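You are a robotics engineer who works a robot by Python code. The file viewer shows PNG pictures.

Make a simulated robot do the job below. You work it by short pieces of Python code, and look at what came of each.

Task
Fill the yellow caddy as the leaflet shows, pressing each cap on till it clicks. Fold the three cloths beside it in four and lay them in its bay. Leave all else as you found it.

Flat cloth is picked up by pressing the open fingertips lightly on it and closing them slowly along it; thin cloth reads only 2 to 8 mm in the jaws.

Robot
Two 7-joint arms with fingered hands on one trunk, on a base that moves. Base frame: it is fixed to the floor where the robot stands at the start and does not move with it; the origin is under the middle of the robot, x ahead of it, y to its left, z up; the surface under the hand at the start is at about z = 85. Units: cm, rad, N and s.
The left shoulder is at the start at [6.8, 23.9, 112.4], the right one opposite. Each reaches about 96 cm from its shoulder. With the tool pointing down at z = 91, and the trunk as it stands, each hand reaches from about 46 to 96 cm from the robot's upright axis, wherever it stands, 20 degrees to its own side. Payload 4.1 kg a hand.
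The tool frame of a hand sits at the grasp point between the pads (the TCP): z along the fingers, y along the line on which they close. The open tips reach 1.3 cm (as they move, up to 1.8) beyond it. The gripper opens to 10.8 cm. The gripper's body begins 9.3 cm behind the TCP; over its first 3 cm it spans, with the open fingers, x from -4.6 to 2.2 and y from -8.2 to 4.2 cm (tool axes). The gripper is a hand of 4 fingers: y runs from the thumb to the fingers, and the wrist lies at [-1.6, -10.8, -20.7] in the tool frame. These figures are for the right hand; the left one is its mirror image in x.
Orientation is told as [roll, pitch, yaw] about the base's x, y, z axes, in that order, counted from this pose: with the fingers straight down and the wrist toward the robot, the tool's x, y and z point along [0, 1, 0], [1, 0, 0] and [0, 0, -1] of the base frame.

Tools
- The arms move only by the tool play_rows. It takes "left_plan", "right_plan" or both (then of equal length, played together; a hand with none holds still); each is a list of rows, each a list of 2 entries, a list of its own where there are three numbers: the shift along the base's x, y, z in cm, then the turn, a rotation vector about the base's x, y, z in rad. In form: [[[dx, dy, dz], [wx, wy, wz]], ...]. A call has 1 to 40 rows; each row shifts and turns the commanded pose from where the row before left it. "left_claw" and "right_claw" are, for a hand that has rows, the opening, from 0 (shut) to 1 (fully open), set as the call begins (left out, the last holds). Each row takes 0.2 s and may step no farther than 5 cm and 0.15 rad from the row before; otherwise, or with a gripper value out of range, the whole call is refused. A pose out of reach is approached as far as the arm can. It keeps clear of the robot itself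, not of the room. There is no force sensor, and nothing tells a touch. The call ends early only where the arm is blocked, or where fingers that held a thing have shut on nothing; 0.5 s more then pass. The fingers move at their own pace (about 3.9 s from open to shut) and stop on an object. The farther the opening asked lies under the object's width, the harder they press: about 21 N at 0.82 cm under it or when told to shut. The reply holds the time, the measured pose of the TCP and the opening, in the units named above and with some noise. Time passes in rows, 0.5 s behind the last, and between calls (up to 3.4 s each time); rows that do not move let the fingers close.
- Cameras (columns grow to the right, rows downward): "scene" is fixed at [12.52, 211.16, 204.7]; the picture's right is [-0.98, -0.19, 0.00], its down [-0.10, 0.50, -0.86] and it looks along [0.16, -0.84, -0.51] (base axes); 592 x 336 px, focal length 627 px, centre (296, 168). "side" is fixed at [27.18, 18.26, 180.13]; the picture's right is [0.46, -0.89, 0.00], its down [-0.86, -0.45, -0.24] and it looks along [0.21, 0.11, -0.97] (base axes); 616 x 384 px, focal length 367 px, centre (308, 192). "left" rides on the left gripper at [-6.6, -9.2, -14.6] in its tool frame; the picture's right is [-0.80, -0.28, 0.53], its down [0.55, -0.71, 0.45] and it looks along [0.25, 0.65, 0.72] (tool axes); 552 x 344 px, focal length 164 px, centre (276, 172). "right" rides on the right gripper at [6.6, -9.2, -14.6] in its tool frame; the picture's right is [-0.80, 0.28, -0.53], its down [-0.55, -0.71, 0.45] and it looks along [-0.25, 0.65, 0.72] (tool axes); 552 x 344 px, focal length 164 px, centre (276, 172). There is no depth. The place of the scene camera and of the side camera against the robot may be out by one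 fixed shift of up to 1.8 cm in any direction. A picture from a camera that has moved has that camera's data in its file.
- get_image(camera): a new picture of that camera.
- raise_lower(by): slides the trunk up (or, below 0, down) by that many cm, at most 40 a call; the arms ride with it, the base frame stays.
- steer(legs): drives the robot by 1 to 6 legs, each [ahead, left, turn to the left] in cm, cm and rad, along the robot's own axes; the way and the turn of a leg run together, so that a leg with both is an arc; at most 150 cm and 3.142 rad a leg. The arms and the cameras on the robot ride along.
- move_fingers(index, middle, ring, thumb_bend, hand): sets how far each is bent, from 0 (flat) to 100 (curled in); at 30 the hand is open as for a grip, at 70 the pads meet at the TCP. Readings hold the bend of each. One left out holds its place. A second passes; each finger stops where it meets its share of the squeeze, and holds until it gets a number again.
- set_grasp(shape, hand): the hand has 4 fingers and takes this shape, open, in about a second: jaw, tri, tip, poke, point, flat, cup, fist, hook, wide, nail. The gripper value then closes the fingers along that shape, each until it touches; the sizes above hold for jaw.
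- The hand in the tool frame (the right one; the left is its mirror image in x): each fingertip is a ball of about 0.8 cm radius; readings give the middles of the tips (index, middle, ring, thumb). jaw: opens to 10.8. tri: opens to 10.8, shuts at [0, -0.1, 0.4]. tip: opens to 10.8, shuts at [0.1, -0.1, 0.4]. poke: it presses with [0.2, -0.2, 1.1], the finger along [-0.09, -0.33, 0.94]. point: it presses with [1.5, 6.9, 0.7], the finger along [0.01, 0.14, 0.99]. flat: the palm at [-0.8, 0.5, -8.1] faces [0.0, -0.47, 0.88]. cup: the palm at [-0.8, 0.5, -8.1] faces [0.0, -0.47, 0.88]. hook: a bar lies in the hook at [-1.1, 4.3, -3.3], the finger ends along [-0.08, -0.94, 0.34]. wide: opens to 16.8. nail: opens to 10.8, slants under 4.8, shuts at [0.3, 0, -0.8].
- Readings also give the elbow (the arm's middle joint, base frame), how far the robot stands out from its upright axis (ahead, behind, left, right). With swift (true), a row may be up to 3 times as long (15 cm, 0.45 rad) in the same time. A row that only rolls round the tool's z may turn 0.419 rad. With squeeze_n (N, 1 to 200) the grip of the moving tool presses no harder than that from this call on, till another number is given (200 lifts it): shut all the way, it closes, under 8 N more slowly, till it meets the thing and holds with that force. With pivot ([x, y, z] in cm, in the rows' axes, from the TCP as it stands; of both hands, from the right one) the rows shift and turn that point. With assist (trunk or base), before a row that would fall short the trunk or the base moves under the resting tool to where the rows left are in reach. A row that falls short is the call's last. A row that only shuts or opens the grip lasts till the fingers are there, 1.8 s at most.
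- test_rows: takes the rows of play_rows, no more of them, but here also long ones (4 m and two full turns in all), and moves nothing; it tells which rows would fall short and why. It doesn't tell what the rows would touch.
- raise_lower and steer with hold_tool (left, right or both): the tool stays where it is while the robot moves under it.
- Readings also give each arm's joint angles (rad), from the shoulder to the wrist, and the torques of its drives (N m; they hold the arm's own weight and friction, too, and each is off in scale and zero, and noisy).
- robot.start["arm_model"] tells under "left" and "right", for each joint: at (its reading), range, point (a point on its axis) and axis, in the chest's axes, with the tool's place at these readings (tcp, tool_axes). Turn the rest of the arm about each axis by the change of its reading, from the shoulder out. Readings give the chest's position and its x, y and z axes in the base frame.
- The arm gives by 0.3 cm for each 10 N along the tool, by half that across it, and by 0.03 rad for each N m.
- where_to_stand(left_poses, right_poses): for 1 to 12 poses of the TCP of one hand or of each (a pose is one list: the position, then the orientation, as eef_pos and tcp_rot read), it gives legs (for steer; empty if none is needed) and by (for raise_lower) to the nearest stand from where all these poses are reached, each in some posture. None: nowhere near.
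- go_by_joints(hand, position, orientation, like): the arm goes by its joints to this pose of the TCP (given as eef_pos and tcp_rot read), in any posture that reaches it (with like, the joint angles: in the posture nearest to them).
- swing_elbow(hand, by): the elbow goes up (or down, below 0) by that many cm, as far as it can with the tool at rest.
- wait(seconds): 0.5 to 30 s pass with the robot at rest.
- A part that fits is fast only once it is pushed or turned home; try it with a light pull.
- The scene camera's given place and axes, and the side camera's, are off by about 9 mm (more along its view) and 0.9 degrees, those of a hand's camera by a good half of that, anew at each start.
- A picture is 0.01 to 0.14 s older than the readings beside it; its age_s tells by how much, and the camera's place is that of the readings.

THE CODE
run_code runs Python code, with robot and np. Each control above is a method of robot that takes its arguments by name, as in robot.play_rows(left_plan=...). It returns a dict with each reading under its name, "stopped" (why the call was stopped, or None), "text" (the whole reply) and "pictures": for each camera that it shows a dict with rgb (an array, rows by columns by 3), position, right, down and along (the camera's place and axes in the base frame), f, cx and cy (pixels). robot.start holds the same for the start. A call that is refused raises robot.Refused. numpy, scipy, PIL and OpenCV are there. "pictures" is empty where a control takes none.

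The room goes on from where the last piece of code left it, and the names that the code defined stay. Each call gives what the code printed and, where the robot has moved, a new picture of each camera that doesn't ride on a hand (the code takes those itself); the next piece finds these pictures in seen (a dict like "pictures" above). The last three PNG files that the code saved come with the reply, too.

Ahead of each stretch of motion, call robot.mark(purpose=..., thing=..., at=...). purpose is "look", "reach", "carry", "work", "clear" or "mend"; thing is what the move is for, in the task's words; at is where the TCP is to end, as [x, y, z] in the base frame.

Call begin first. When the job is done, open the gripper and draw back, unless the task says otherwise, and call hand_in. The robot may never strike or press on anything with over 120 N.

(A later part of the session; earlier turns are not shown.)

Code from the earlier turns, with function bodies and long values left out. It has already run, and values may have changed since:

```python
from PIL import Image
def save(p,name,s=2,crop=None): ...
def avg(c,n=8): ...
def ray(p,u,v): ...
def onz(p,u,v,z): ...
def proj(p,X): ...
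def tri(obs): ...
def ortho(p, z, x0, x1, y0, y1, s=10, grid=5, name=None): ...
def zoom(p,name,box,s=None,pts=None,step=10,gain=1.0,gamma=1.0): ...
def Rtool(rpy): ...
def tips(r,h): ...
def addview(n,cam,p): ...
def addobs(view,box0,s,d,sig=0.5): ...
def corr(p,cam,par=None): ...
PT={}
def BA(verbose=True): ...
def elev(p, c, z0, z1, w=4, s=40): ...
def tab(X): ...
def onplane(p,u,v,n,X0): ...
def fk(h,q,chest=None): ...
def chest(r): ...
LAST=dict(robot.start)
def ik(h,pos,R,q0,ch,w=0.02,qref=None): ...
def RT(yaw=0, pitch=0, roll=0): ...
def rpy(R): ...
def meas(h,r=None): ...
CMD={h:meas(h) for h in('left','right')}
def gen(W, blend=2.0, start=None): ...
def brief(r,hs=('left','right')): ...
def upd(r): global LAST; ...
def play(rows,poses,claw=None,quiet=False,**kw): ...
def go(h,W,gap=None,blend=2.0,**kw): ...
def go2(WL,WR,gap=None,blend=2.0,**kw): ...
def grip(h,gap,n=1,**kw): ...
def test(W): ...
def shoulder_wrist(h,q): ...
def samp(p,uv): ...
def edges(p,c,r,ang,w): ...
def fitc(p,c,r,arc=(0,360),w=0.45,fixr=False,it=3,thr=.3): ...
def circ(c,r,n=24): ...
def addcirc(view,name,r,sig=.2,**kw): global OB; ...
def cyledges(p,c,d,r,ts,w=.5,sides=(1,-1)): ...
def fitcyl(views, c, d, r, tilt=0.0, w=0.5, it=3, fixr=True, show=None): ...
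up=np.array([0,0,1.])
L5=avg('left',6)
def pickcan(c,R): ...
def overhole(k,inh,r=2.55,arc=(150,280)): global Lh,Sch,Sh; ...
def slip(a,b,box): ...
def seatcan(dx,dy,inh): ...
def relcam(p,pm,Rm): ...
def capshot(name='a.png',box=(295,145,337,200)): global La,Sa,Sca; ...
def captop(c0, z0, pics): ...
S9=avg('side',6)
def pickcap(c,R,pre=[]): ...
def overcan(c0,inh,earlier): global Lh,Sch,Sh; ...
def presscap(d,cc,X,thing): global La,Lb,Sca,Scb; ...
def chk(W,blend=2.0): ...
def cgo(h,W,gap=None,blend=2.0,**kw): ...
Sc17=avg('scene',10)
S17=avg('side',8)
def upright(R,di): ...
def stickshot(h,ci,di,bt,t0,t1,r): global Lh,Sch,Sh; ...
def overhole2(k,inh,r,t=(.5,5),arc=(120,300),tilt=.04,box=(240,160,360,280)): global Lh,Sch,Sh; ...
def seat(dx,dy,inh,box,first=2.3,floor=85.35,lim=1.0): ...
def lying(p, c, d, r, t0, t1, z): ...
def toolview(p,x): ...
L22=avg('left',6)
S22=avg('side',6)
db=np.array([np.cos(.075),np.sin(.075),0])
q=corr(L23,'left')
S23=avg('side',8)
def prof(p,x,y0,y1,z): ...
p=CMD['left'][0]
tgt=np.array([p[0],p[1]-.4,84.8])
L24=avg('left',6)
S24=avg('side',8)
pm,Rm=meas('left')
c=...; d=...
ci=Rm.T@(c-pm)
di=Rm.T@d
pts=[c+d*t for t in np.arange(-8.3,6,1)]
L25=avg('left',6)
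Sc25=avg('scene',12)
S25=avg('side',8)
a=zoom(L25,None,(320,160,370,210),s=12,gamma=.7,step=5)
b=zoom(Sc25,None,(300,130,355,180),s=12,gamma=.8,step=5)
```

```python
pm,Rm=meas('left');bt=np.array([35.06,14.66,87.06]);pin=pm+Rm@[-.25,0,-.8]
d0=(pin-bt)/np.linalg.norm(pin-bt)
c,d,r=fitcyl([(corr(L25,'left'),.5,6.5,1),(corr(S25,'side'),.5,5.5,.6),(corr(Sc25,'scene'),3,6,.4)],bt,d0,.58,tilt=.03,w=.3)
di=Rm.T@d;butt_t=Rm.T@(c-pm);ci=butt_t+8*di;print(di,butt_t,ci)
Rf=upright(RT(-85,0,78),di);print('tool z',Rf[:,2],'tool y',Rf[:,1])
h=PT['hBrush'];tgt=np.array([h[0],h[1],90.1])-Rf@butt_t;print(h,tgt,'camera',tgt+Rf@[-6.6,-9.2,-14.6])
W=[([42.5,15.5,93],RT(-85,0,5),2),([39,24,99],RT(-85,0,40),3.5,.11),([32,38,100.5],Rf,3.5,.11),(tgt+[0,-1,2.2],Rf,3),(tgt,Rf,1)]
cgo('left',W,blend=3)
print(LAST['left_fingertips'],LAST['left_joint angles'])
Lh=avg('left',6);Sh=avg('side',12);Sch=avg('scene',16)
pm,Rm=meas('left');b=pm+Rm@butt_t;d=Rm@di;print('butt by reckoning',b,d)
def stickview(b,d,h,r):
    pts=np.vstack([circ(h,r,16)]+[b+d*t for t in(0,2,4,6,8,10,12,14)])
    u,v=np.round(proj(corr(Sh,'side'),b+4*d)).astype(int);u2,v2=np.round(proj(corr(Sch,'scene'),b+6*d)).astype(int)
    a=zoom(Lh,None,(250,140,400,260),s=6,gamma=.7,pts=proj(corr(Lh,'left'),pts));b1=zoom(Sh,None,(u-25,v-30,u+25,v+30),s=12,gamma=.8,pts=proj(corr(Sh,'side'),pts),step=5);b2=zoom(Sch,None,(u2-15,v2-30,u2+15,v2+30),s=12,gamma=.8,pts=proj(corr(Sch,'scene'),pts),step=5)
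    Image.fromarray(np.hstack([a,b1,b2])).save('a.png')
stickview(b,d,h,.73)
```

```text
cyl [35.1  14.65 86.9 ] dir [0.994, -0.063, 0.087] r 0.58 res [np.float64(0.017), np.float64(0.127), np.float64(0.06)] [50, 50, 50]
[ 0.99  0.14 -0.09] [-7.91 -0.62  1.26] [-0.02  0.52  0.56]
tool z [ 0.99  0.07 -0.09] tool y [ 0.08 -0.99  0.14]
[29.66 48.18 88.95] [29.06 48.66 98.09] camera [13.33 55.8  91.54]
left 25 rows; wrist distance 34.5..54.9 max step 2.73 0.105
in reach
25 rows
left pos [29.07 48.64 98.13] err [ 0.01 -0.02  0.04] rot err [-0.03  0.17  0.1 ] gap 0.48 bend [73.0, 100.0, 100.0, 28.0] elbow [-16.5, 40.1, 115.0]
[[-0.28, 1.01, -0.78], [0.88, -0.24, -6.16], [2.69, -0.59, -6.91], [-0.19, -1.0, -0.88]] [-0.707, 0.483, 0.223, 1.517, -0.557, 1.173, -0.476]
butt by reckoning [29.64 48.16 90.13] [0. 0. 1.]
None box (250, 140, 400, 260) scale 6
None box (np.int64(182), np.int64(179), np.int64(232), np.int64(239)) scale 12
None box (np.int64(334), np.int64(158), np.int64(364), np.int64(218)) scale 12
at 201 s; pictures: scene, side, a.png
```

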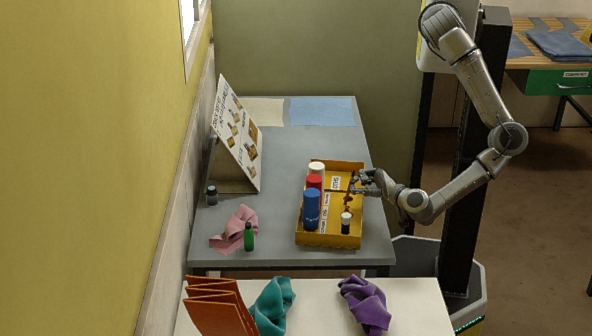

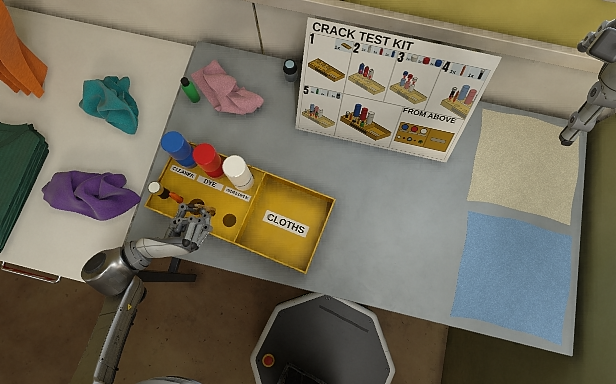

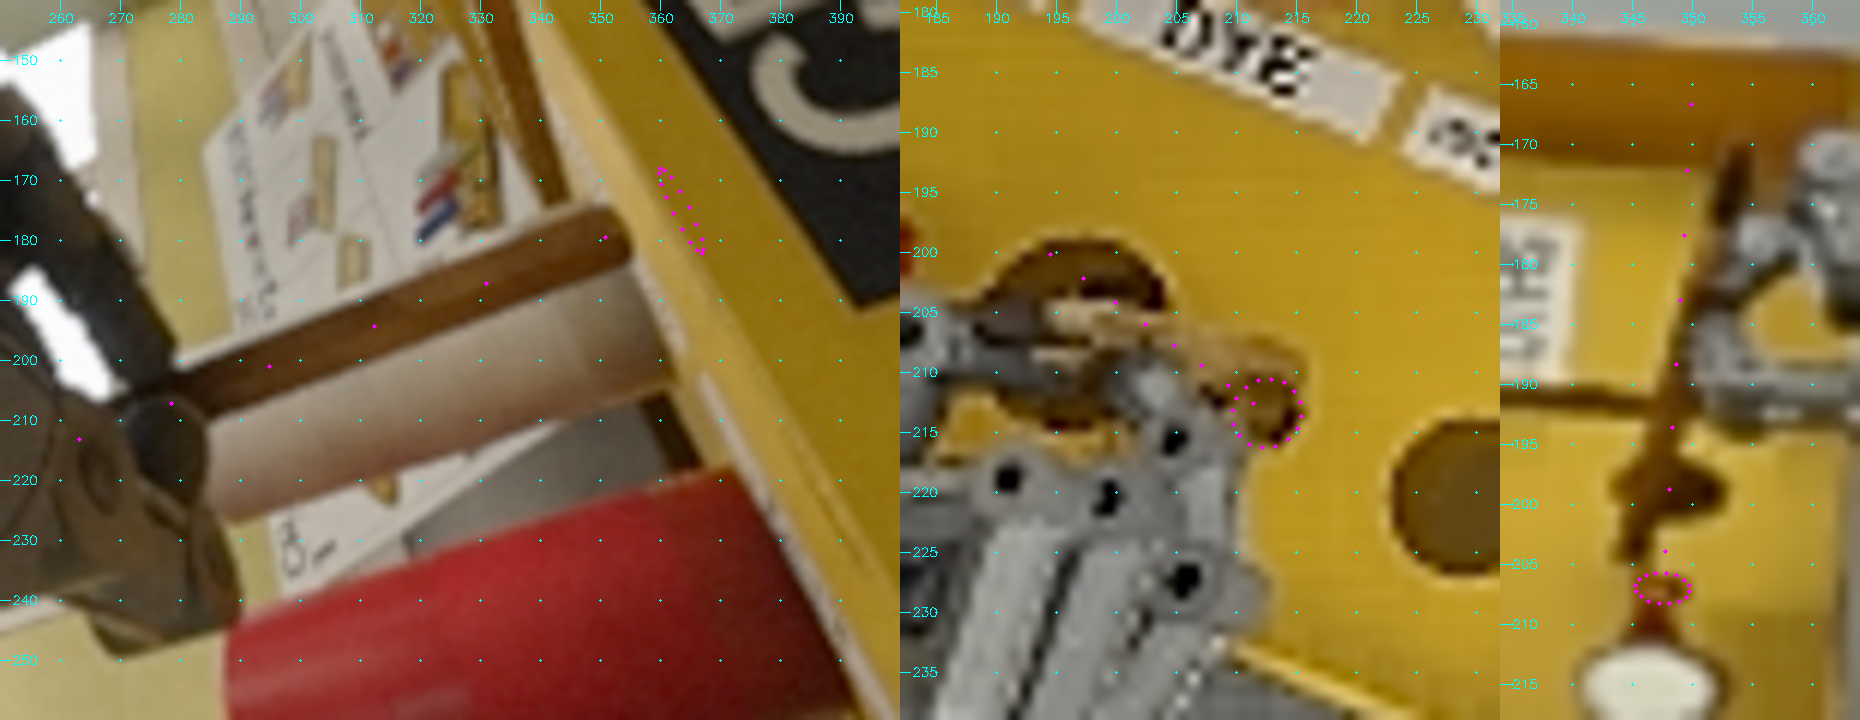

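```python
q=corr(Lh,'left');qs=corr(Sh,'side');qc=corr(Sch,'scene')
bt,res=tri([(q,352,178.3),(qc,345,204),(qs,213.8,209.8)]);print(bt,res)
pin=pm+Rm@[-.25,0,-.8];d0=(pin-bt)/np.linalg.norm(pin-bt);print(pin,d0)
tip=bt+14*d0;print(proj(qc,tip),proj(qs,tip))
a=zoom(Sh,None,(178,192,222,224),s=22,gamma=1,step=5,pts=proj(qs,[bt+t*d0 for t in range(0,15,2)]));b2=zoom(Sch,None,(338,166,362,210),s=16,gamma=1,step=5,pts=proj(qc,[bt+t*d0 for t in range(0,15,2)]))
Image.fromarray(np.hstack([a,b2])).save('a.png')
```

```text
[30.51 47.92 89.89] [array([0.9, 1.7]), array([ 0.1, -0.2]), array([0.4, 0.4])]
[28.26 48.55 97.96] [-0.27  0.08  0.96]
[358.93 171.31] [185.21 211.35]
None box (178, 192, 222, 224) scale 22
None box (338, 166, 362, 210) scale 16
at 201 s; pictures: a.png
```

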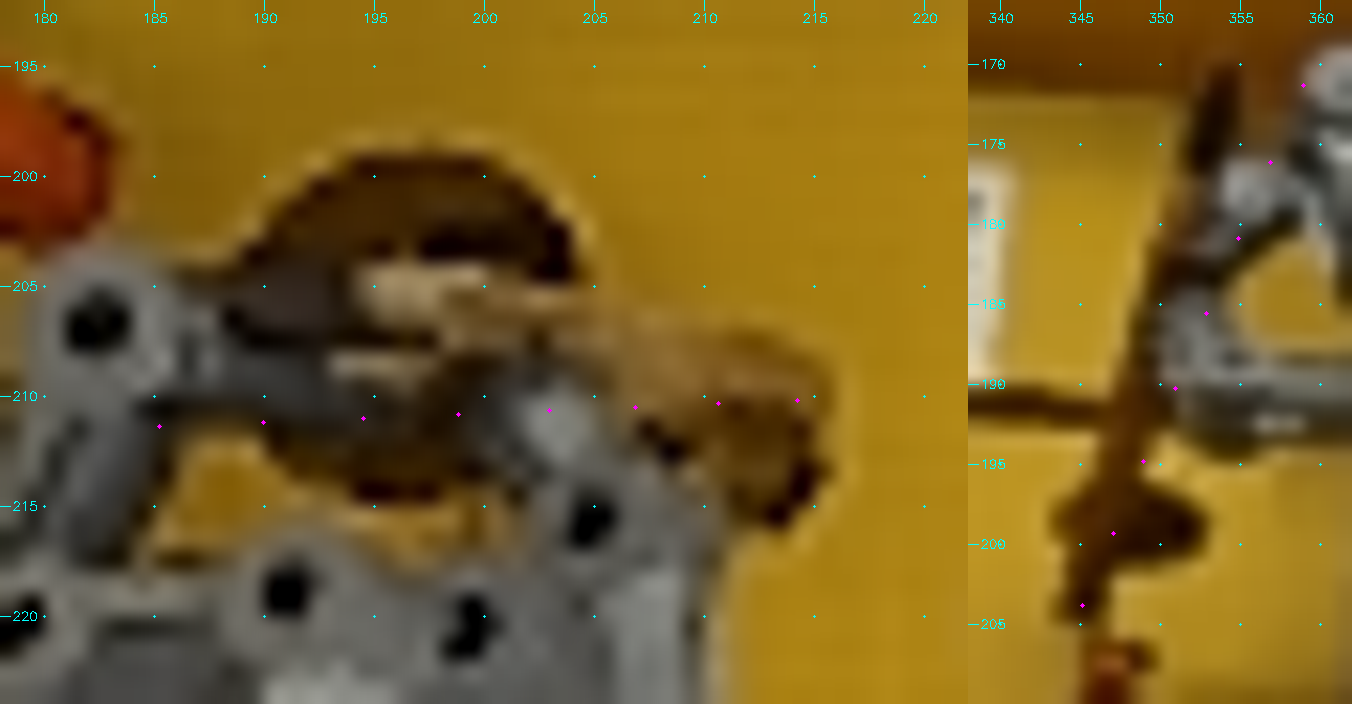

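```python
tp,res=tri([(qc,353.9,170.3),(qs,189,205.7)]);print(tp,res,np.linalg.norm(tp-bt))
d0=(tp-bt)/np.linalg.norm(tp-bt);print(d0)
c,d,r=fitcyl([(q,.5,6.5,1),(qc,3.2,6.5,.5),(qc,0,.9,.3),(qs,0.3,6,.4,(1,))],bt,d0,.57,tilt=.03,w=.25)
c2,d2,r=fitcyl([(q,.5,6.5,1),(qc,3.2,6.5,.5),(qc,0,.9,.3)],bt,d0,.57,tilt=.01,w=.25)
pts=[c+t*d for t in range(0,15,2)]
a=zoom(Sh,None,(178,192,222,224),s=15,gamma=1,step=5,pts=proj(qs,pts));b2=zoom(Sch,None,(338,166,362,214),s=10,gamma=1,step=5,pts=proj(qc,pts));b3=zoom(Lh,None,(270,160,370,220),s=8,gamma=.7,pts=proj(q,pts))
Image.fromarray(np.hstack([a,b2,b3])).save('a.png')
```

```text
[ 28.24  48.86 103.43] [array([0.3, 0. ]), array([ 0.2, -0.4])] 13.753690232646765
[-0.16  0.07  0.98]
cyl [30.54 47.78 89.91] dir [-0.174, 0.081, 0.981] r 0.57 res [np.float64(0.022), np.float64(0.073), np.float64(0.072), np.float64(0.06)] [50, 45, 50, 25]
cyl [30.51 47.79 89.9 ] dir [-0.172, 0.078, 0.982] r 0.57 res [np.float64(0.023), np.float64(0.064), np.float64(0.09)] [50, 44, 50]
None box (178, 192, 222, 224) scale 15
None box (338, 166, 362, 214) scale 10
None box (270, 160, 370, 220) scale 8
at 201 s; pictures: a.png
```

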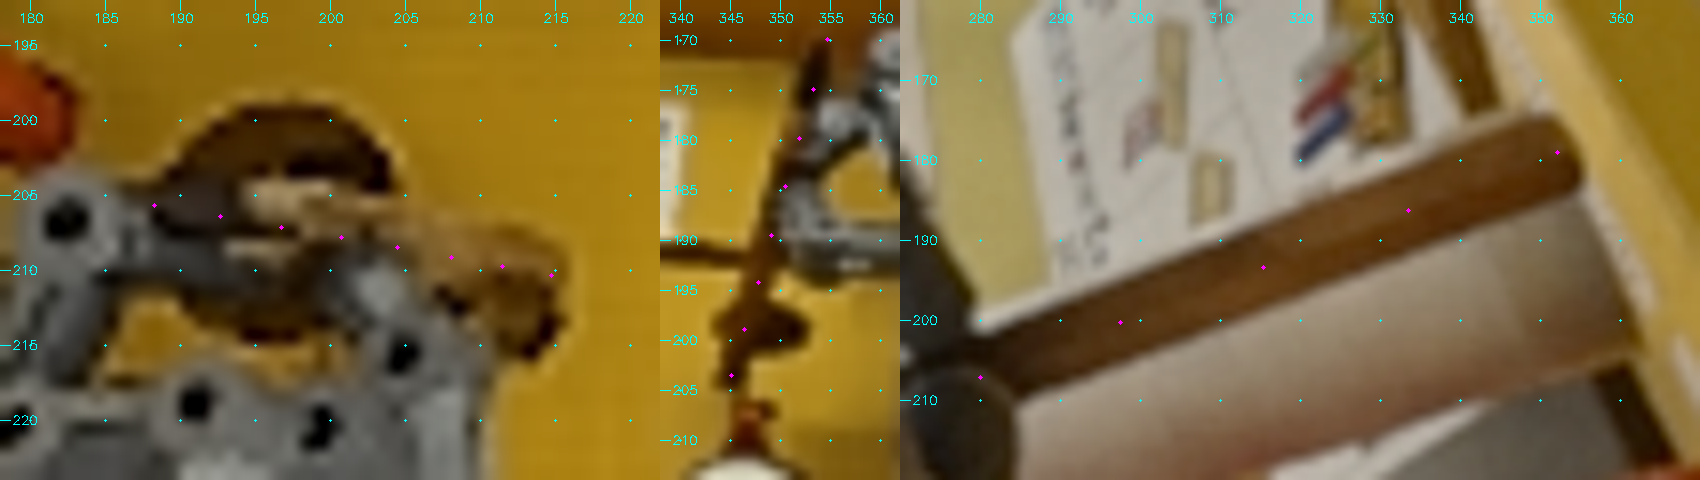

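```python
bt=np.array([30.52,47.85,89.9]);d=np.array([-.165,.073,.983]);d/=np.linalg.norm(d)
pm,Rm=meas('left');di=Rm.T@d;butt_t=Rm.T@(bt-pm)
Rf=upright(CMD['left'][1],di);tgt=np.array([h[0],h[1],89.6])-Rf@butt_t;print(tgt,Rf[:,2],tgt+Rf@[-6.6,-9.2,-14.6])
cgo('left',[(tgt,Rf,.6,.05)])
Lh=avg('left',6);Sh=avg('side',12);Sch=avg('scene',16)
q=corr(Lh,'left');qs=corr(Sh,'side');qc=corr(Sch,'scene')
pm,Rm=meas('left');b=pm+Rm@butt_t;d=Rm@di;print('butt by reckoning',b,d)
def sedges(b,d,r,L):
    for nm,v in L:
        for sg in (1,-1):
            E=cyledges(v[0],b,d,r,np.linspace(v[1],v[2],12),.4,(sg,));o=v[0]['position']
            n=np.cross(E-o,d);n/=np.linalg.norm(n,axis=1)[:,None];s_=-n@(b-o)
            print(nm,'normal',n.mean(0)[:2],'edge at',np.round(s_[::2],2))
sedges(b,d,.57,[('left',(q,.8,6.5)),('scene',(qc,0,1.2)),('scene up',(qc,3.8,6.5)),('side',(qs,.3,6))])
print('hole side',fitc(corr(S17,'side'),h,.73,w=.3)[:2],'scene',fitc(corr(Sc17,'scene'),h,.68,w=.5)[:2])
stickview(b,d,h,.73)
```

```text
[29.59 48.36 97.99] [ 0.97  0.08 -0.25] [13.03 55.86 94.71]
left 6 rows; wrist distance 51.4..54.9 max step 0.15 0.046
in reach
6 rows
left pos [29.52 48.36 97.94] err [-0.07  0.   -0.05] rot err [-0.23 -0.05 -0.1 ] gap 0.55 bend [73.0, 100.0, 100.0, 29.0] elbow [-17.7, 41.9, 117.4]
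butt by reckoning [29.59 48.15 89.55] [-0.  0.  1.]
left normal [-0.42 -0.91] edge at [0.56 0.59 0.58 0.58 0.57 0.57]
left normal [-0.36 -0.93] edge at [-0.52 -0.54 -0.52 -0.52 -0.52 -0.51]
scene normal [-1.   -0.09] edge at [0.44 0.44 0.49 0.56 0.57 0.56]
scene normal [-0.99 -0.1 ] edge at [-0.56 -0.56 -0.58 -0.59 -0.59 -0.59]
scene up normal [-1.  -0.1] edge at [0.49 0.47 0.45 0.34 0.34]
scene up normal [-0.99 -0.1 ] edge at [-0.48 -0.49 -0.51 -0.55 -0.55]
side normal [ 0.99 -0.16] edge at [0.83 0.71 0.57 0.23 0.36 0.44]
side normal [ 0.99 -0.12] edge at [-0.62 -0.48 -0.53 -0.24 -0.5  -0.42]
hole side (array([29.67, 48.18, 88.95]), np.float64(0.7200803333700939)) scene (array([29.62, 48.23, 88.95]), np.float64(0.6760703392644088))
None box (250, 140, 400, 260) scale 6
None box (np.int64(183), np.int64(180), np.int64(233), np.int64(240)) scale 12
None box (np.int64(334), np.int64(160), np.int64(364), np.int64(220)) scale 12
at 203 s; pictures: scene, side, a.png
```

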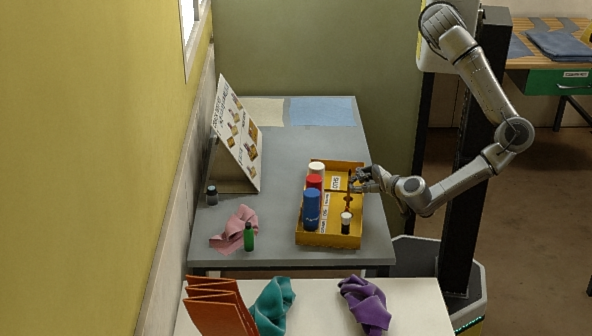

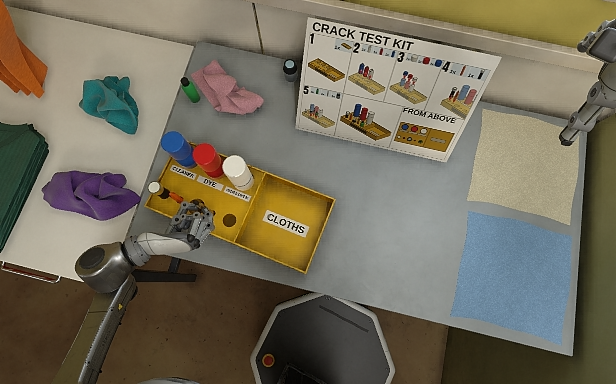

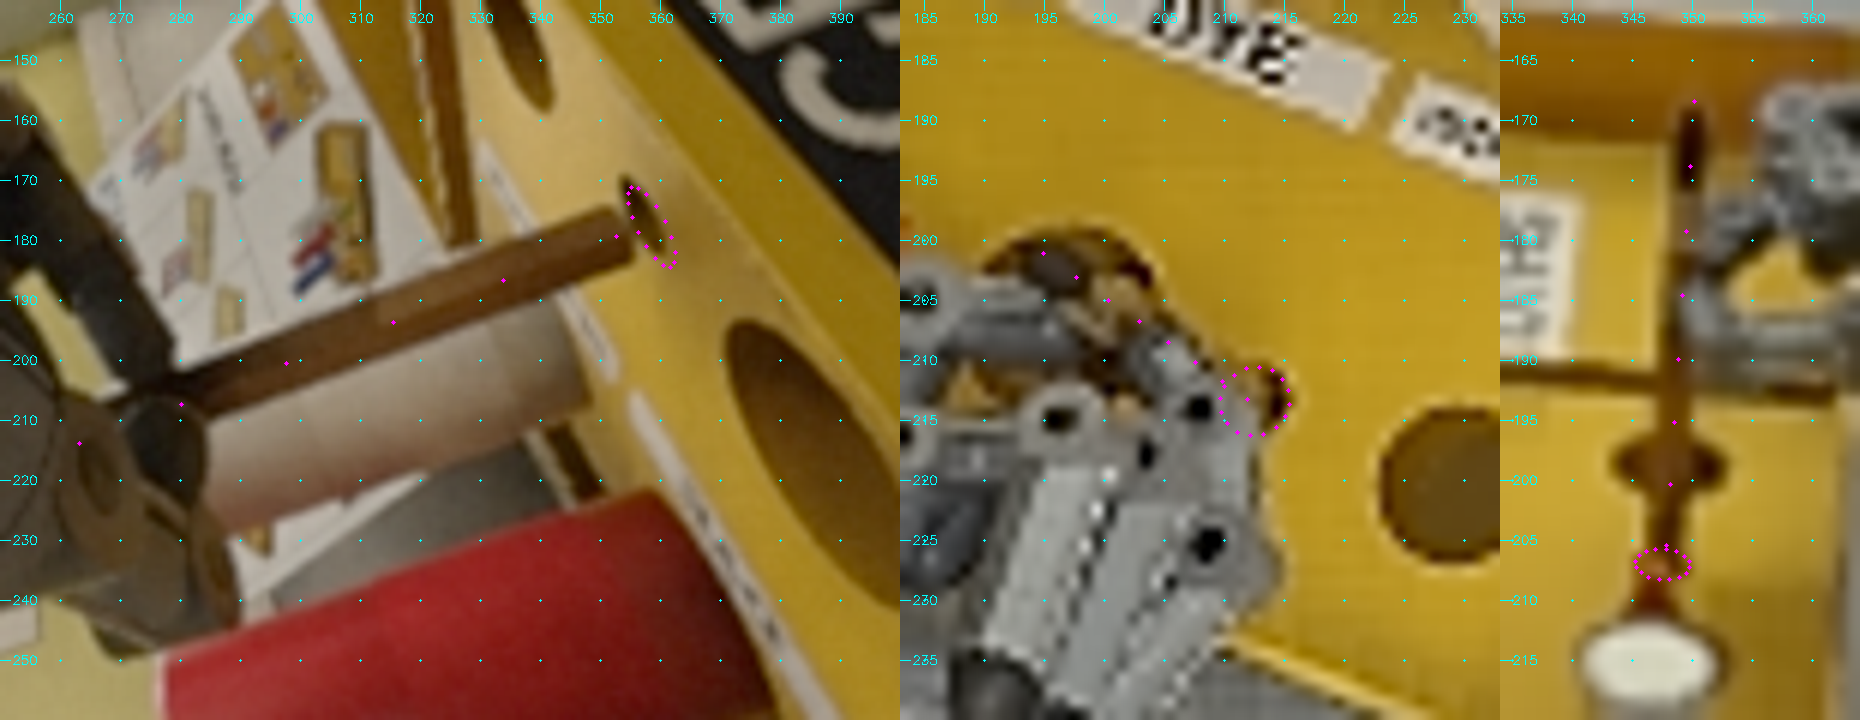

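```python
g_=Lh['rgb'][165:188,352:368].mean(2);uu,vv=np.meshgrid(np.arange(352,368)+.5,np.arange(165,188)+.5)
side_=(uu-354.2)*0.89-(vv-176)*0.45>0.6   # leave the brush's butt out
w_=np.clip(np.percentile(g_,80)*.75-g_,0,None)*side_
hu,hv=(w_*uu).sum()/w_.sum(),(w_*vv).sum()/w_.sum();print(hu,hv,proj(q,h))
rr=ray(q,hu,hv);n=np.cross(rr,up);n/=np.linalg.norm(n);lat=n@(q['position']-b);print('normal',n,'hole lateral from b',lat)
if n[1]>0: n=-n;lat=-lat
dy=np.clip((lat-.03-n[0]*.02)/n[1],-.2,.05);print(dy)
p=CMD['left'][0];dd=np.array([.03,dy,0])
go('left',[(p+dd-[0,0,.15],None,.2),(p+dd-[0,0,1.3],None,.3)])
Lprev=Lh;Lh=avg('left',4);Sch=avg('scene',10);Sh=avg('side',4)
slip(Lprev,Lh,(280,194,305,214));print(LAST['left_fingertips'])
pm,Rm=meas('left');stickview(pm+Rm@butt_t,Rm@di,h,.73)
```

```text
357.98139020314005 176.10654614787092 [358.43 177.76]
normal [-0.39 -0.92  0.  ] hole lateral from b 0.1168406560860528
-0.10293166333267575
7 rows
left pos [29.57 48.25 96.7 ] err [-0.05 -0.01  0.01] rot err [-0.23 -0.05 -0.1 ] gap 0.55 bend [73.0, 100.0, 100.0, 29.0] elbow [-17.2, 41.7, 116.8]
in-hand shift [-0.49  0.05] match 0.96
[[-0.28, 1.01, -0.78], [0.88, -0.24, -6.16], [2.69, -0.59, -6.91], [-0.18, -1.1, -0.92]]
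None box (250, 140, 400, 260) scale 6
None box (np.int64(184), np.int64(181), np.int64(234), np.int64(241)) scale 12
None box (np.int64(333), np.int64(163), np.int64(363), np.int64(223)) scale 12
at 204 s; pictures: scene, side, a.png
```

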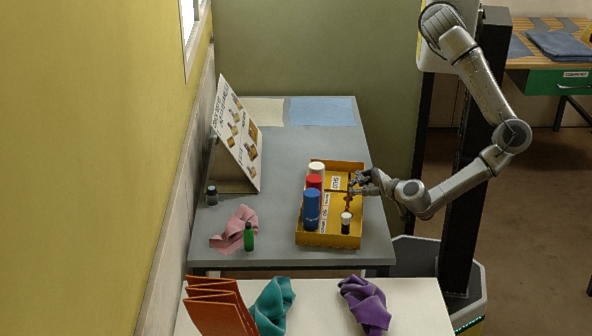

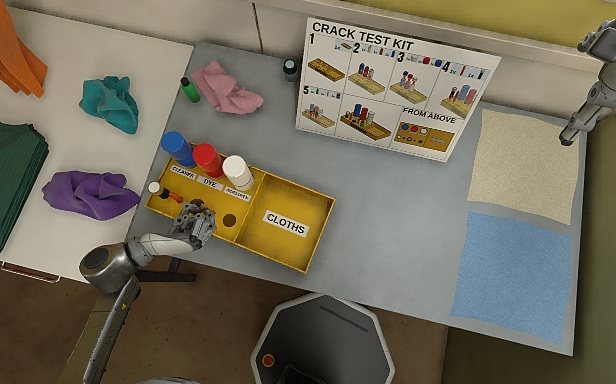

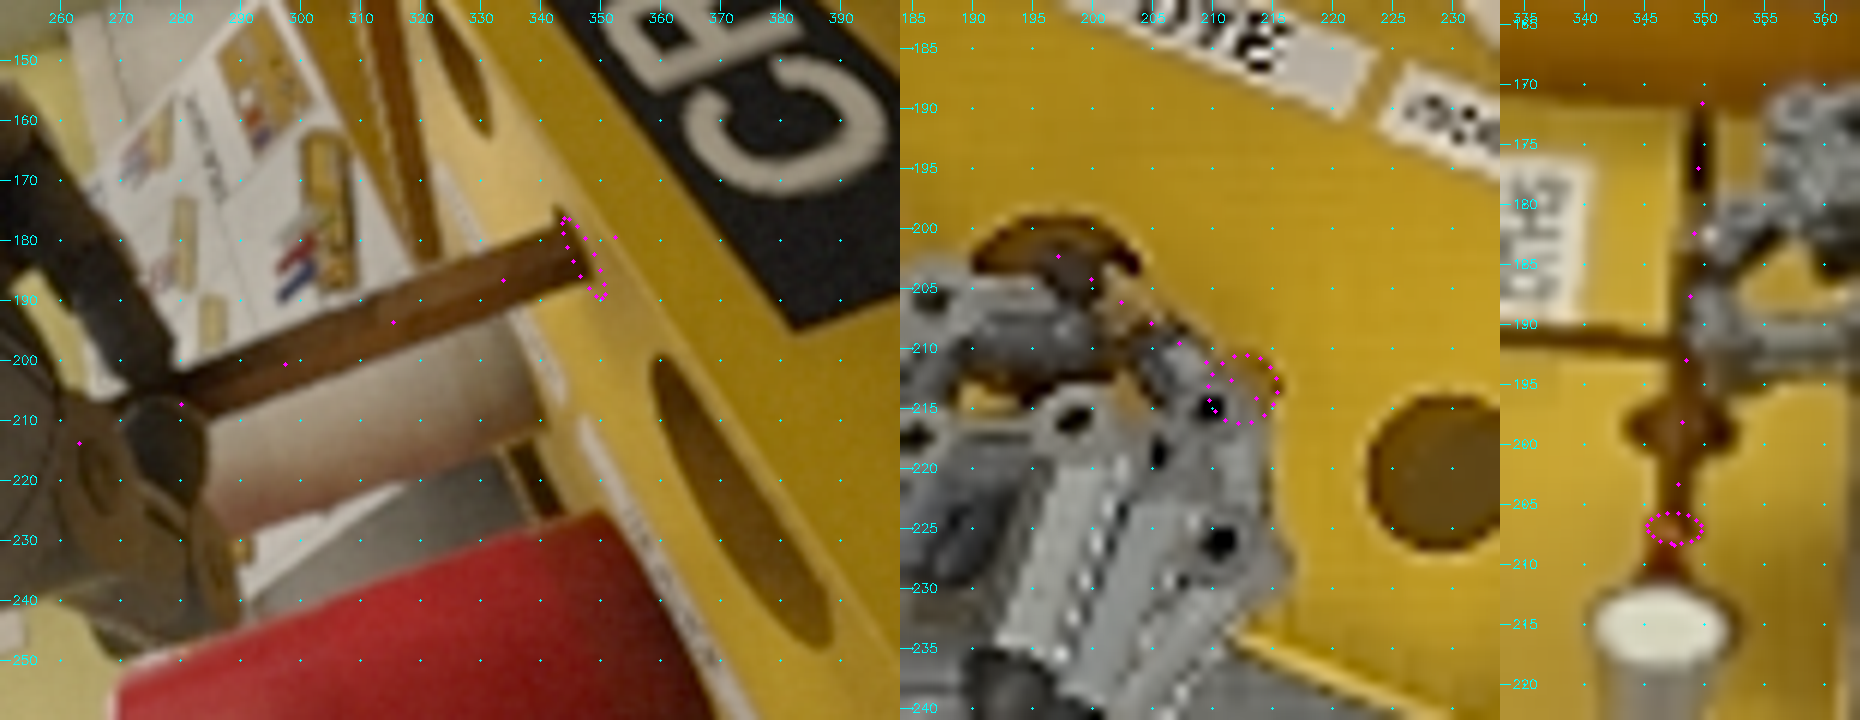

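```python
p=CMD['left'][0]
go('left',[(p-[0,0,2.8],None,.7)])
p=CMD['left'][0];R_=CMD['left'][1]
robot.mark(purpose='clear',thing='brush',at=(p+[-3,0,10]).tolist())
c=PT['bot'];R=RT(-35);tgt=np.array([c[0],c[1],98.5])-R@[.1,0,0]
W=[(p,None,1,.1,3),(p+[-2.5,0,1],None,1.5),(p+[-3.5,1,9],None,3),([32,56,107.5],RT(-70,0,50),4,.13),([46,68,105.5],RT(-42,0,10),4.5,.13),(tgt+[-1,0,2],R,4,.13),(tgt,R,2)]
robot.mark(purpose='reach',thing='green bottle',at=[c[0],c[1],92.2])
cgo('left',W,gap=3.5,blend=2.5)
r=upd(robot.set_grasp(shape='tri',hand='left'))
L26=avg('left',6);S26=avg('side',6);Sc26=avg('scene',8);q=corr(L26,'left')
cg,_,rg=fitcyl([(q,-3.5,2,1),(corr(Sc26,'scene'),-3,2,.4),(corr(S9,'side'),-3,2,.4),(corr(L5,'left'),-3,2,.5)],[c[0],c[1],90],up,1.5,fixr=False,w=.35)
pts=np.vstack([circ([cg[0],cg[1],z],r_,16) for z,r_ in [(85,rg),(92.4,rg),(94.5,.85)]])
a=zoom(L26,None,(200,100,420,300),s=4,gamma=.7,step=20,pts=proj(q,pts));b2=zoom(Sc26,None,(200,160,380,260),s=8,gamma=.8,step=20)
Image.fromarray(a).save('a.png');Image.fromarray(b2).save('b.png')
```

```text
6 rows
left pos [29.63 48.18 93.94] err [ 0.01 -0.08  0.05] rot err [-0.22 -0.17 -0.1 ] gap 0.55 bend [73.0, 100.0, 100.0, 29.0] elbow [-16.1, 41.3, 115.5]
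left 25 rows; wrist distance 43.9..72.5 max step 3.65 0.126
in reach
25 rows
left pos [56.3  70.72 98.54] err [-0.06  0.04  0.04] rot err [ 0.03 -0.16 -0.12] gap 3.48 bend [64.0, 93.0, 95.0, 29.0] elbow [24.1, 56.5, 129.2]
cyl [56.28 70.6  90.  ] dir [-0.0, -0.0, 1.0] r 1.52 res [np.float64(0.028), np.float64(0.086), np.float64(0.031), np.float64(0.046)] [50, 50, 50, 46]
None box (200, 100, 420, 300) scale 4
None box (200, 160, 380, 260) scale 8
at 215 s; pictures: scene, side, a.png, b.png
```

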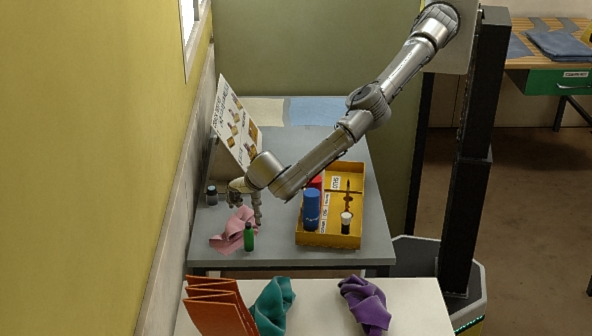

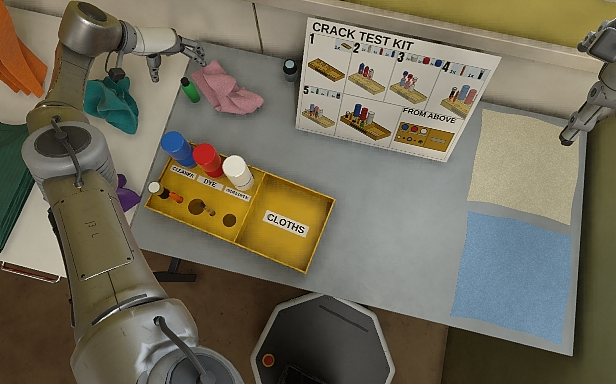

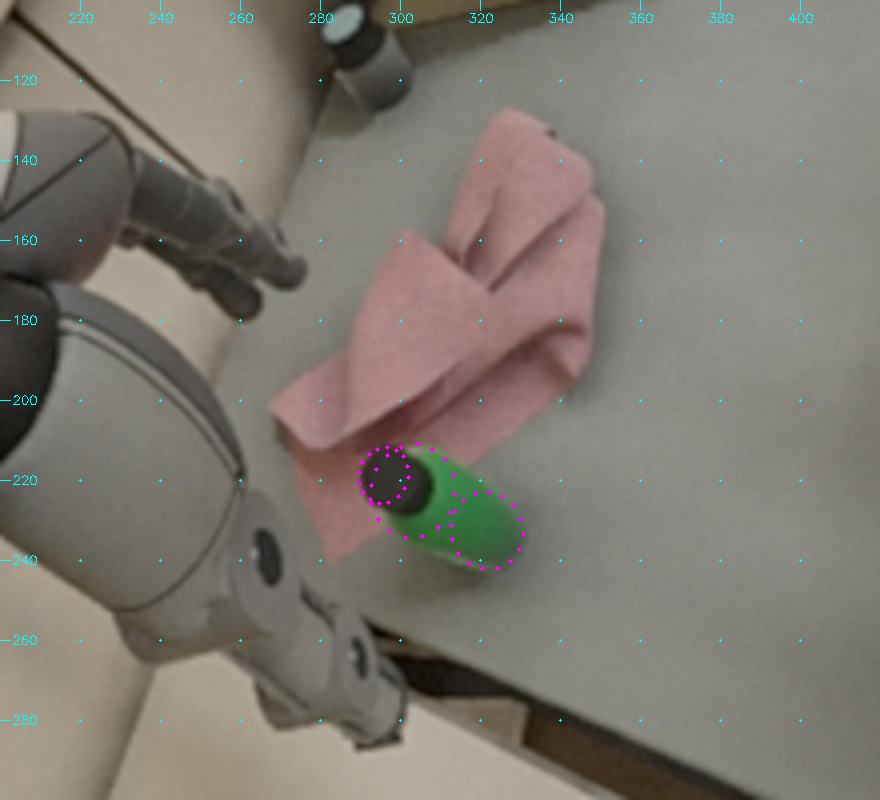

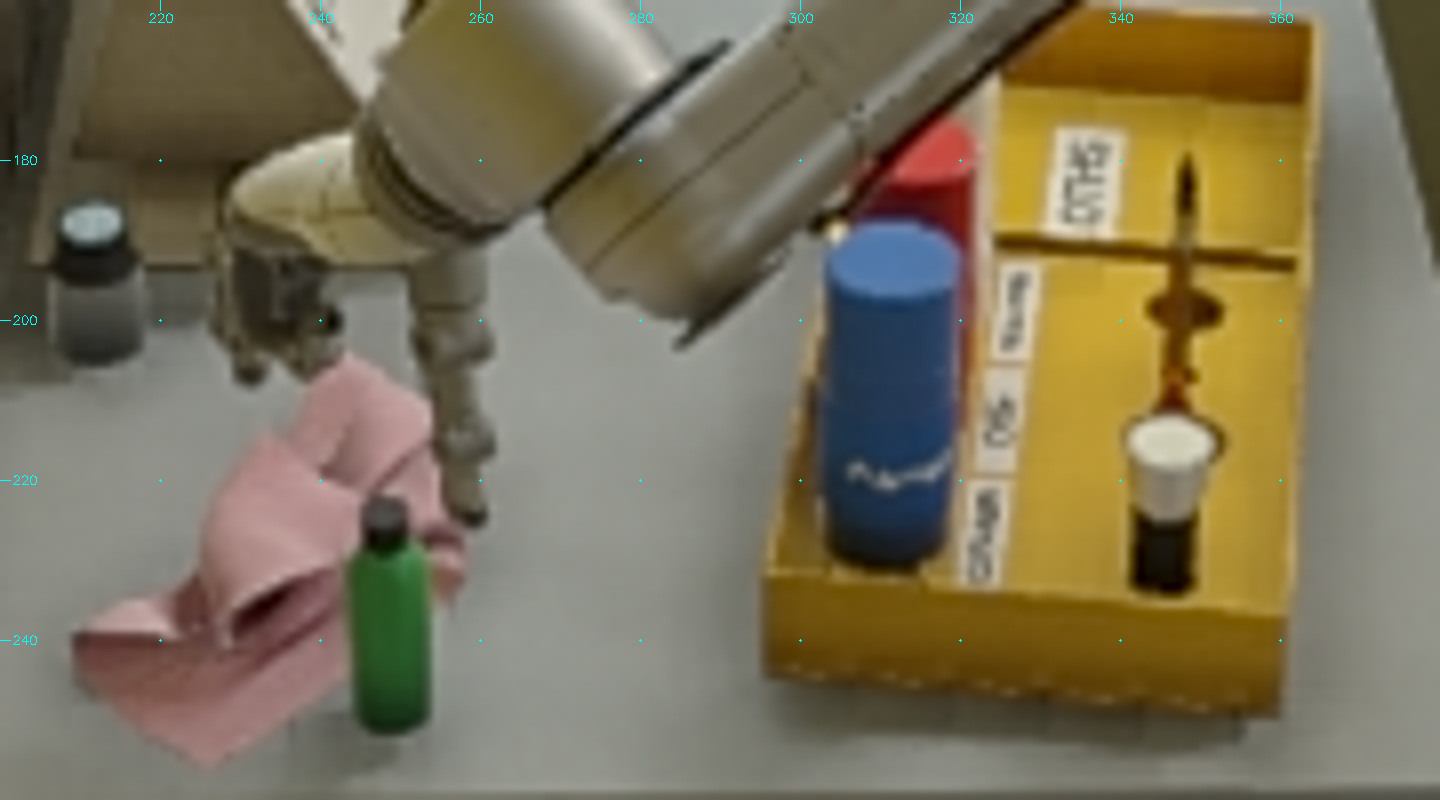

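```python
tgt=np.array([cg[0],cg[1],91.8])-R@[.08,-.08,0]
go('left',[(tgt+[0,0,4.5],R,1,.1,5),(tgt,R,1.3)],gap=5.2)
grip('left',0,2,squeeze_n=8);print(LAST['left_fingertips'])
pm,Rm=meas('left');inh=Rm.T@(np.array([cg[0],cg[1],85.0])-pm);print(inh)
h=PT['hBot'];tgt=np.array([h[0],h[1],90.2])-R@inh
robot.mark(purpose='carry',thing='green bottle',at=(tgt-[0,0,4.85]).tolist())
p=CMD['left'][0]
cgo('left',[(p+[0,0,3],None,2),([53,62,99],None,3.5),([50,41,99],None,4.5),([42,33.5,99],None,4),([33,37,99],None,3.5),(tgt+[.2,-.8,1.6],R,2.5),(tgt,R,1)],blend=2.5)
c,d,hc=overhole2('hBot',inh,1.52,t=(.7,4))
```

```text
11 rows
left pos [56.3  70.52 92.86] err [0.   0.03 1.06] rot err [-0.03  0.16 -0.01] gap 5.22 bend [50.0, 51.0, 95.0, 51.0] elbow [27.6, 53.5, 127.1]
2 rows
left pos [56.3  70.54 92.91] err [0.   0.05 1.11] rot err [-0.03  0.16  0.11] gap 1.74 bend [66.0, 66.0, 99.0, 60.0] elbow [27.7, 53.5, 127.1]
[[-0.75, 1.27, 0.46], [0.95, 1.36, 0.4], [2.76, -0.73, -6.76], [0.13, -2.33, 0.28]]
[ 0.05 -0.04  7.91]
left 22 rows; wrist distance 36.3..74.5 max step 4.36 0.000
in reach
22 rows
left pos [30.1  43.41 99.25] err [ 0.05 -0.01  1.14] rot err [-0.35 -0.1  -0.01] gap 1.04 bend [67.0, 71.0, 100.0, 63.0] elbow [0.3, 61.8, 143.1]
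foot by reckoning [30.11 43.43 91.34] hole [30.05 43.49 88.94]
cyl [29.27 42.95 91.34] dir [0.063, 0.049, 0.997] r 1.52 res [np.float64(0.01), np.float64(0.029)] [50, 50]
hole seen (array([29.73, 43.01, 88.94]), 1.65, np.float64(0.024402693675048215), 60)
None box (240, 160, 360, 280) scale 6
None box (np.int64(205), np.int64(190), np.int64(245), np.int64(250)) scale 12
None box (np.int64(331), np.int64(152), np.int64(371), np.int64(212)) scale 12
correction [ 0.46  0.05 -2.4 ]
at 226 s; pictures: scene, side, a.png
```

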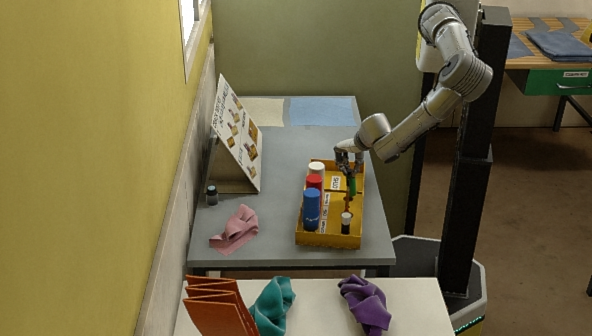

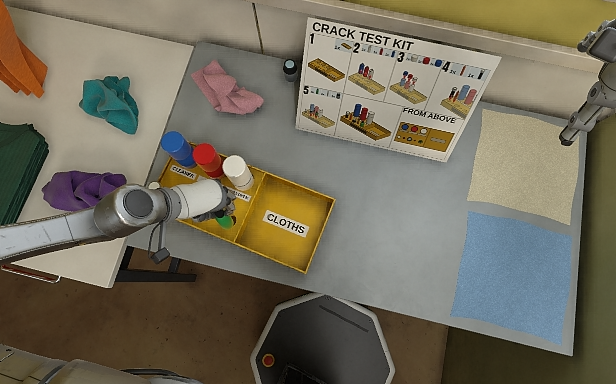

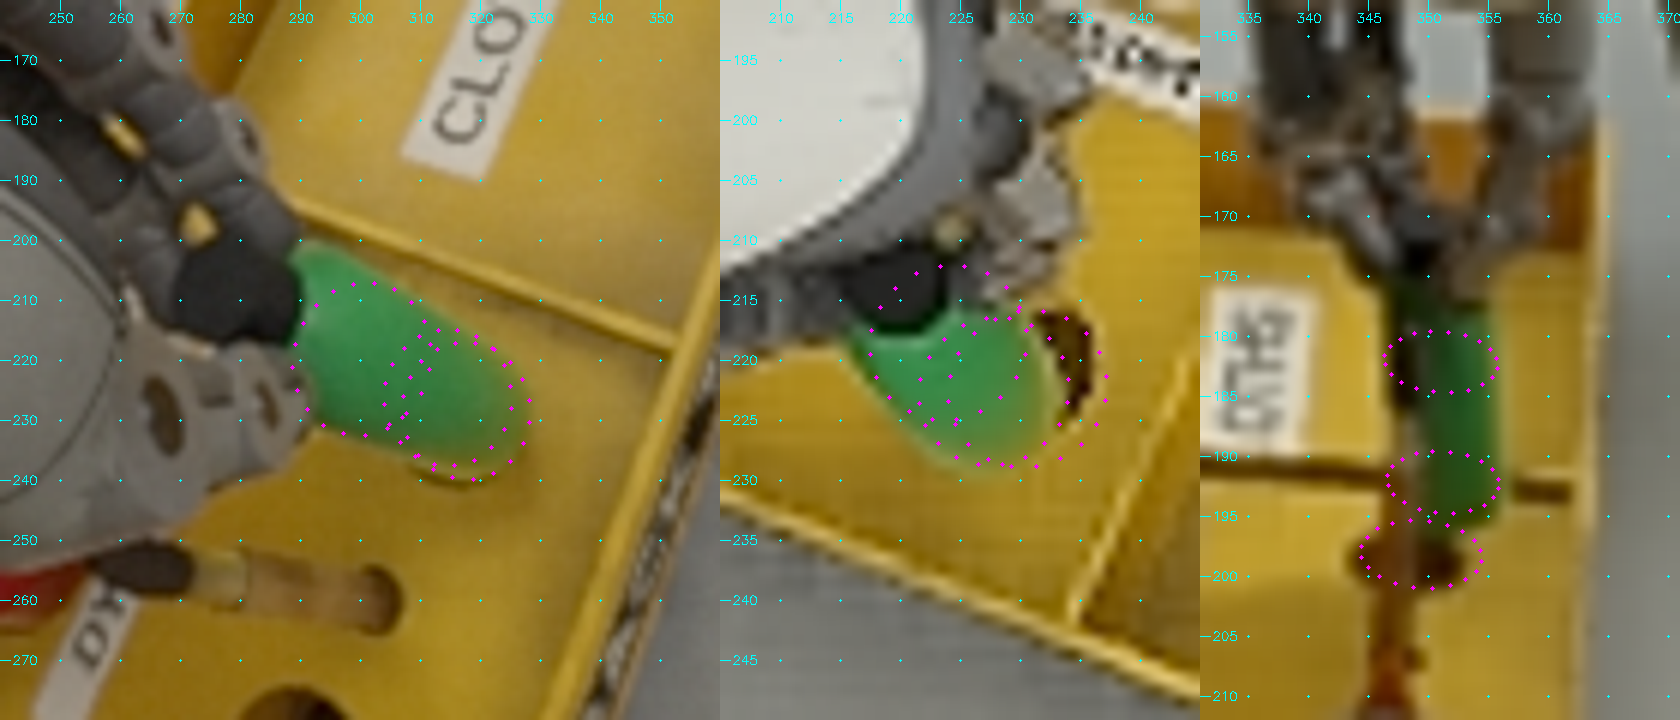

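```python
print(LAST['trunk travel left (down, up)'],LAST['chest position'],LAST['left_fingertips'])
CMD['left']=(CMD['left'][0]+[0,0,1.1],CMD['left'][1])
q=corr(Lh,'left');qs=corr(Sh,'side');qc=corr(Sch,'scene')
c,d,_=fitcyl([(q,.2,5,1),(qc,0,5,.4,(-1,)),(qs,0,4,.5,(-1,))],c,d,1.52,tilt=.06,w=.35)
sedges(c,d,1.52,[('left',(q,.2,5)),('scene',(qc,0,5)),('side',(qs,0,4))])
pts=np.vstack([circ(c-d*.7,1.52,24),circ(c+d*6.7,1.52,24),circ(c+d*8.8,.85,12),circ(PT['hBot'],1.68,24)])
a=zoom(Lh,None,(260,185,340,255),s=10,gamma=.7,pts=proj(q,pts));b1=zoom(Sh,None,(205,200,245,235),s=20,gamma=.8,pts=proj(qs,pts),step=5);b2=zoom(Sch,None,(340,168,360,203),s=20,gamma=.8,pts=proj(qc,pts),step=5)
Image.fromarray(np.hstack([a,b1,b2])).save('a.png')
```

```text
[-92.1, 1.9] [0.4, 0.28, 141.32] [[-0.97, 1.1, 0.51], [1.02, 0.56, 0.32], [2.73, -0.37, -6.93], [0.09, -1.91, 0.32]]
cyl [29.17 42.99 91.34] dir [0.071, 0.037, 0.997] r 1.52 res [np.float64(0.013), np.float64(0.097), np.float64(0.035)] [50, 21, 25]
left normal [-0.06 -1.  ] edge at [1.48 1.5  1.52 1.52 1.53 1.53]
left normal [ 0.21 -0.98] edge at [-1.62 -1.41 -1.47 -1.5  -1.53 -1.56]
scene normal [-0.99 -0.13] edge at [1.37 1.43 1.44 1.44 1.43 1.28]
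scene normal [-0.99 -0.15] edge at [-1.7  -1.46 -1.61 -1.62 -1.62]
side normal [ 0.92 -0.4 ] edge at [1.49 1.51 1.57 1.85 1.4  1.52]
side normal [ 0.95 -0.3 ] edge at [-1.49 -1.51 -1.53 -1.56 -1.56 -1.56]
None box (260, 185, 340, 255) scale 10
None box (205, 200, 245, 235) scale 20
None box (340, 168, 360, 203) scale 20
at 226 s; pictures: a.png
```

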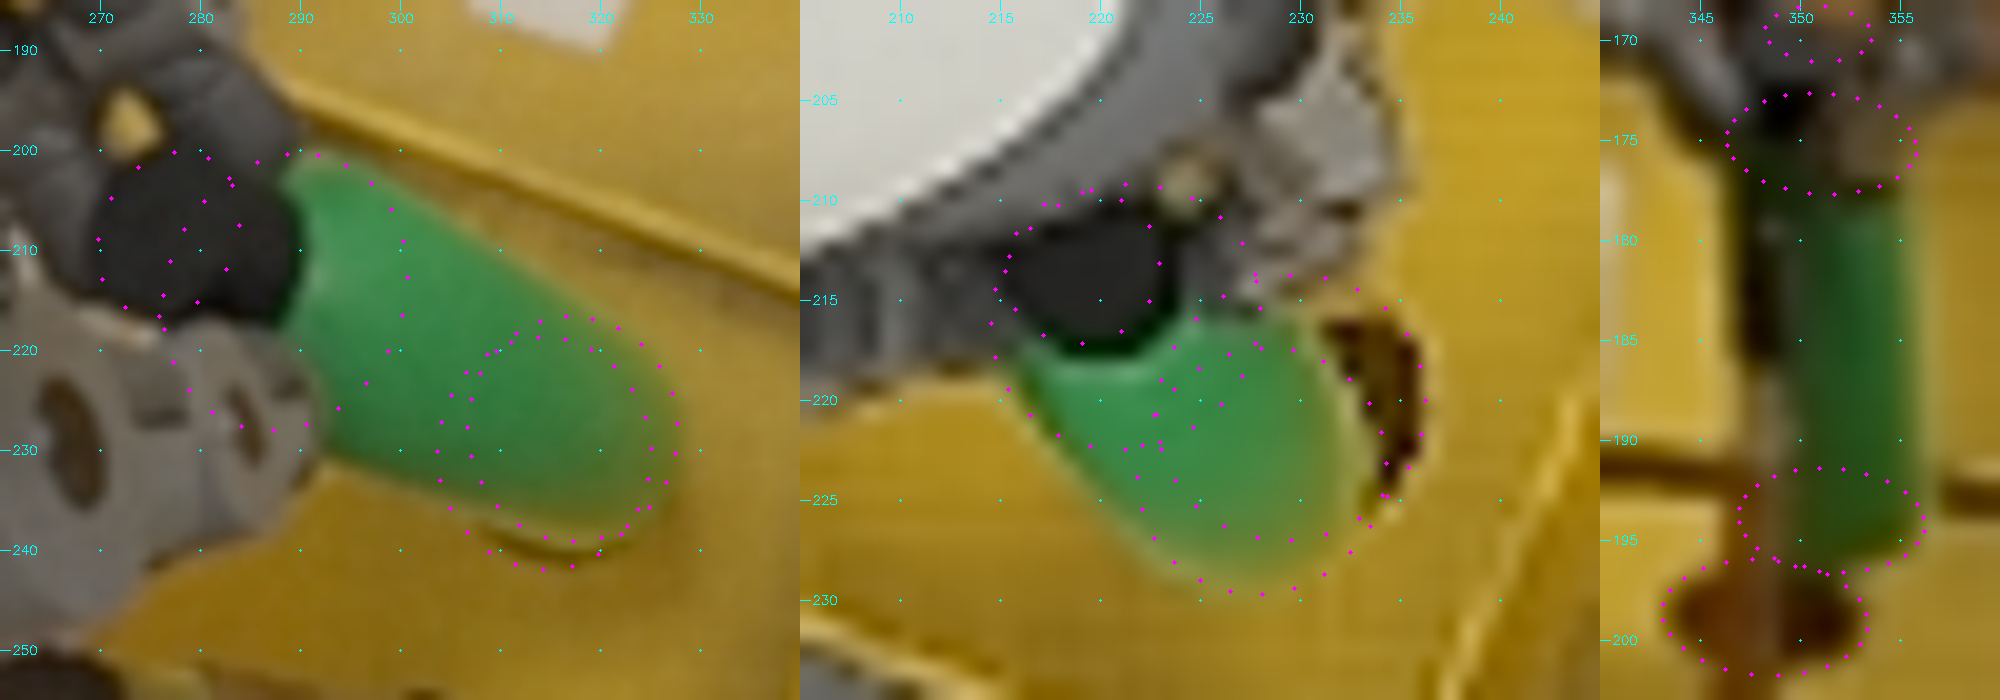

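```python
pm,Rm=meas('left');ft=c-.7*d+[0.03,.08,0];inh=Rm.T@(ft-pm);di=Rm.T@d
Rf=upright(CMD['left'][1],di);tgt=np.array([h[0],h[1],89.7])-Rf@inh
cgo('left',[(tgt,Rf,.5,.04)])
Lh=avg('left',6);Sh=avg('side',10);Sch=avg('scene',12)
q=corr(Lh,'left');qs=corr(Sh,'side');qc=corr(Sch,'scene')
pm,Rm=meas('left');b=pm+Rm@inh;d=Rm@di;print(b,d,LAST['left_fingertips'])
sedges(b,d,1.52,[('left',(q,1,5.5)),('scene',(qc,.7,5)),('side',(qs,.7,4.5))])
print('loupe hole seen',fitc(q,PT['hLoupe'],2.09,w=.4)[:2],PT['hLoupe'],'brush hole',fitc(q,PT['hBrush'],.73,arc=(120,260),w=.3,fixr=True)[:2],PT['hBrush'])
pts=np.vstack([circ(b,1.52,24),circ(b+d*7.4,1.52,24),circ(PT['hBot'],1.68,24)])
a=zoom(Lh,None,(260,185,340,255),s=10,gamma=.7,pts=proj(q,pts));b1=zoom(Sh,None,(205,200,245,235),s=20,gamma=.8,pts=proj(qs,pts),step=5);b2=zoom(Sch,None,(338,170,358,205),s=20,gamma=.8,pts=proj(qc,pts),step=5)
Image.fromarray(np.hstack([a,b1,b2])).save('a.png')
```

```text
left 4 rows; wrist distance 38.4..38.5 max step 0.34 0.029
in reach
4 rows
left pos [30.35 43.49 98.44] err [-0.04 -0.05  0.08] rot err [-0.15 -0.25 -0.04] gap 1.07 bend [67.0, 70.0, 100.0, 62.0] elbow [-1.5, 61.5, 141.2]
[30.05 43.42 89.78] [-0.  0.  1.] [[-0.97, 1.1, 0.51], [0.87, 0.72, 0.37], [2.7, -0.41, -7.14], [0.09, -1.91, 0.32]]
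left normal [-0.07 -1.  ] edge at [1.72 1.72 1.74 1.7  1.7  1.68]
left normal [ 0.21 -0.98] edge at [-1.35 -1.38 -1.4  -1.42 -1.45 -1.45]
scene normal [-1.   -0.09] edge at [1.84 1.7  1.67 1.74 1.75 1.62]
scene normal [-0.99 -0.1 ] edge at [-1.19 -1.23 -1.3  -1.34 -1.33]
side normal [ 0.97 -0.23] edge at [1.56 1.25 1.42 1.64 1.38 1.37]
side normal [ 1.  -0.1] edge at [-1.78 -1.79 -1.83 -1.84 -1.83 -1.8 ]
loupe hole seen (array([29.24, 52.5 , 88.94]), np.float64(2.0837040914240608)) [29.29 52.66 88.94] brush hole (array([29.57, 47.99, 88.95]), 0.73) [29.66 48.18 88.95]
None box (260, 185, 340, 255) scale 10
None box (205, 200, 245, 235) scale 20
None box (338, 170, 358, 205) scale 20
at 227 s; pictures: scene, side, a.png
```

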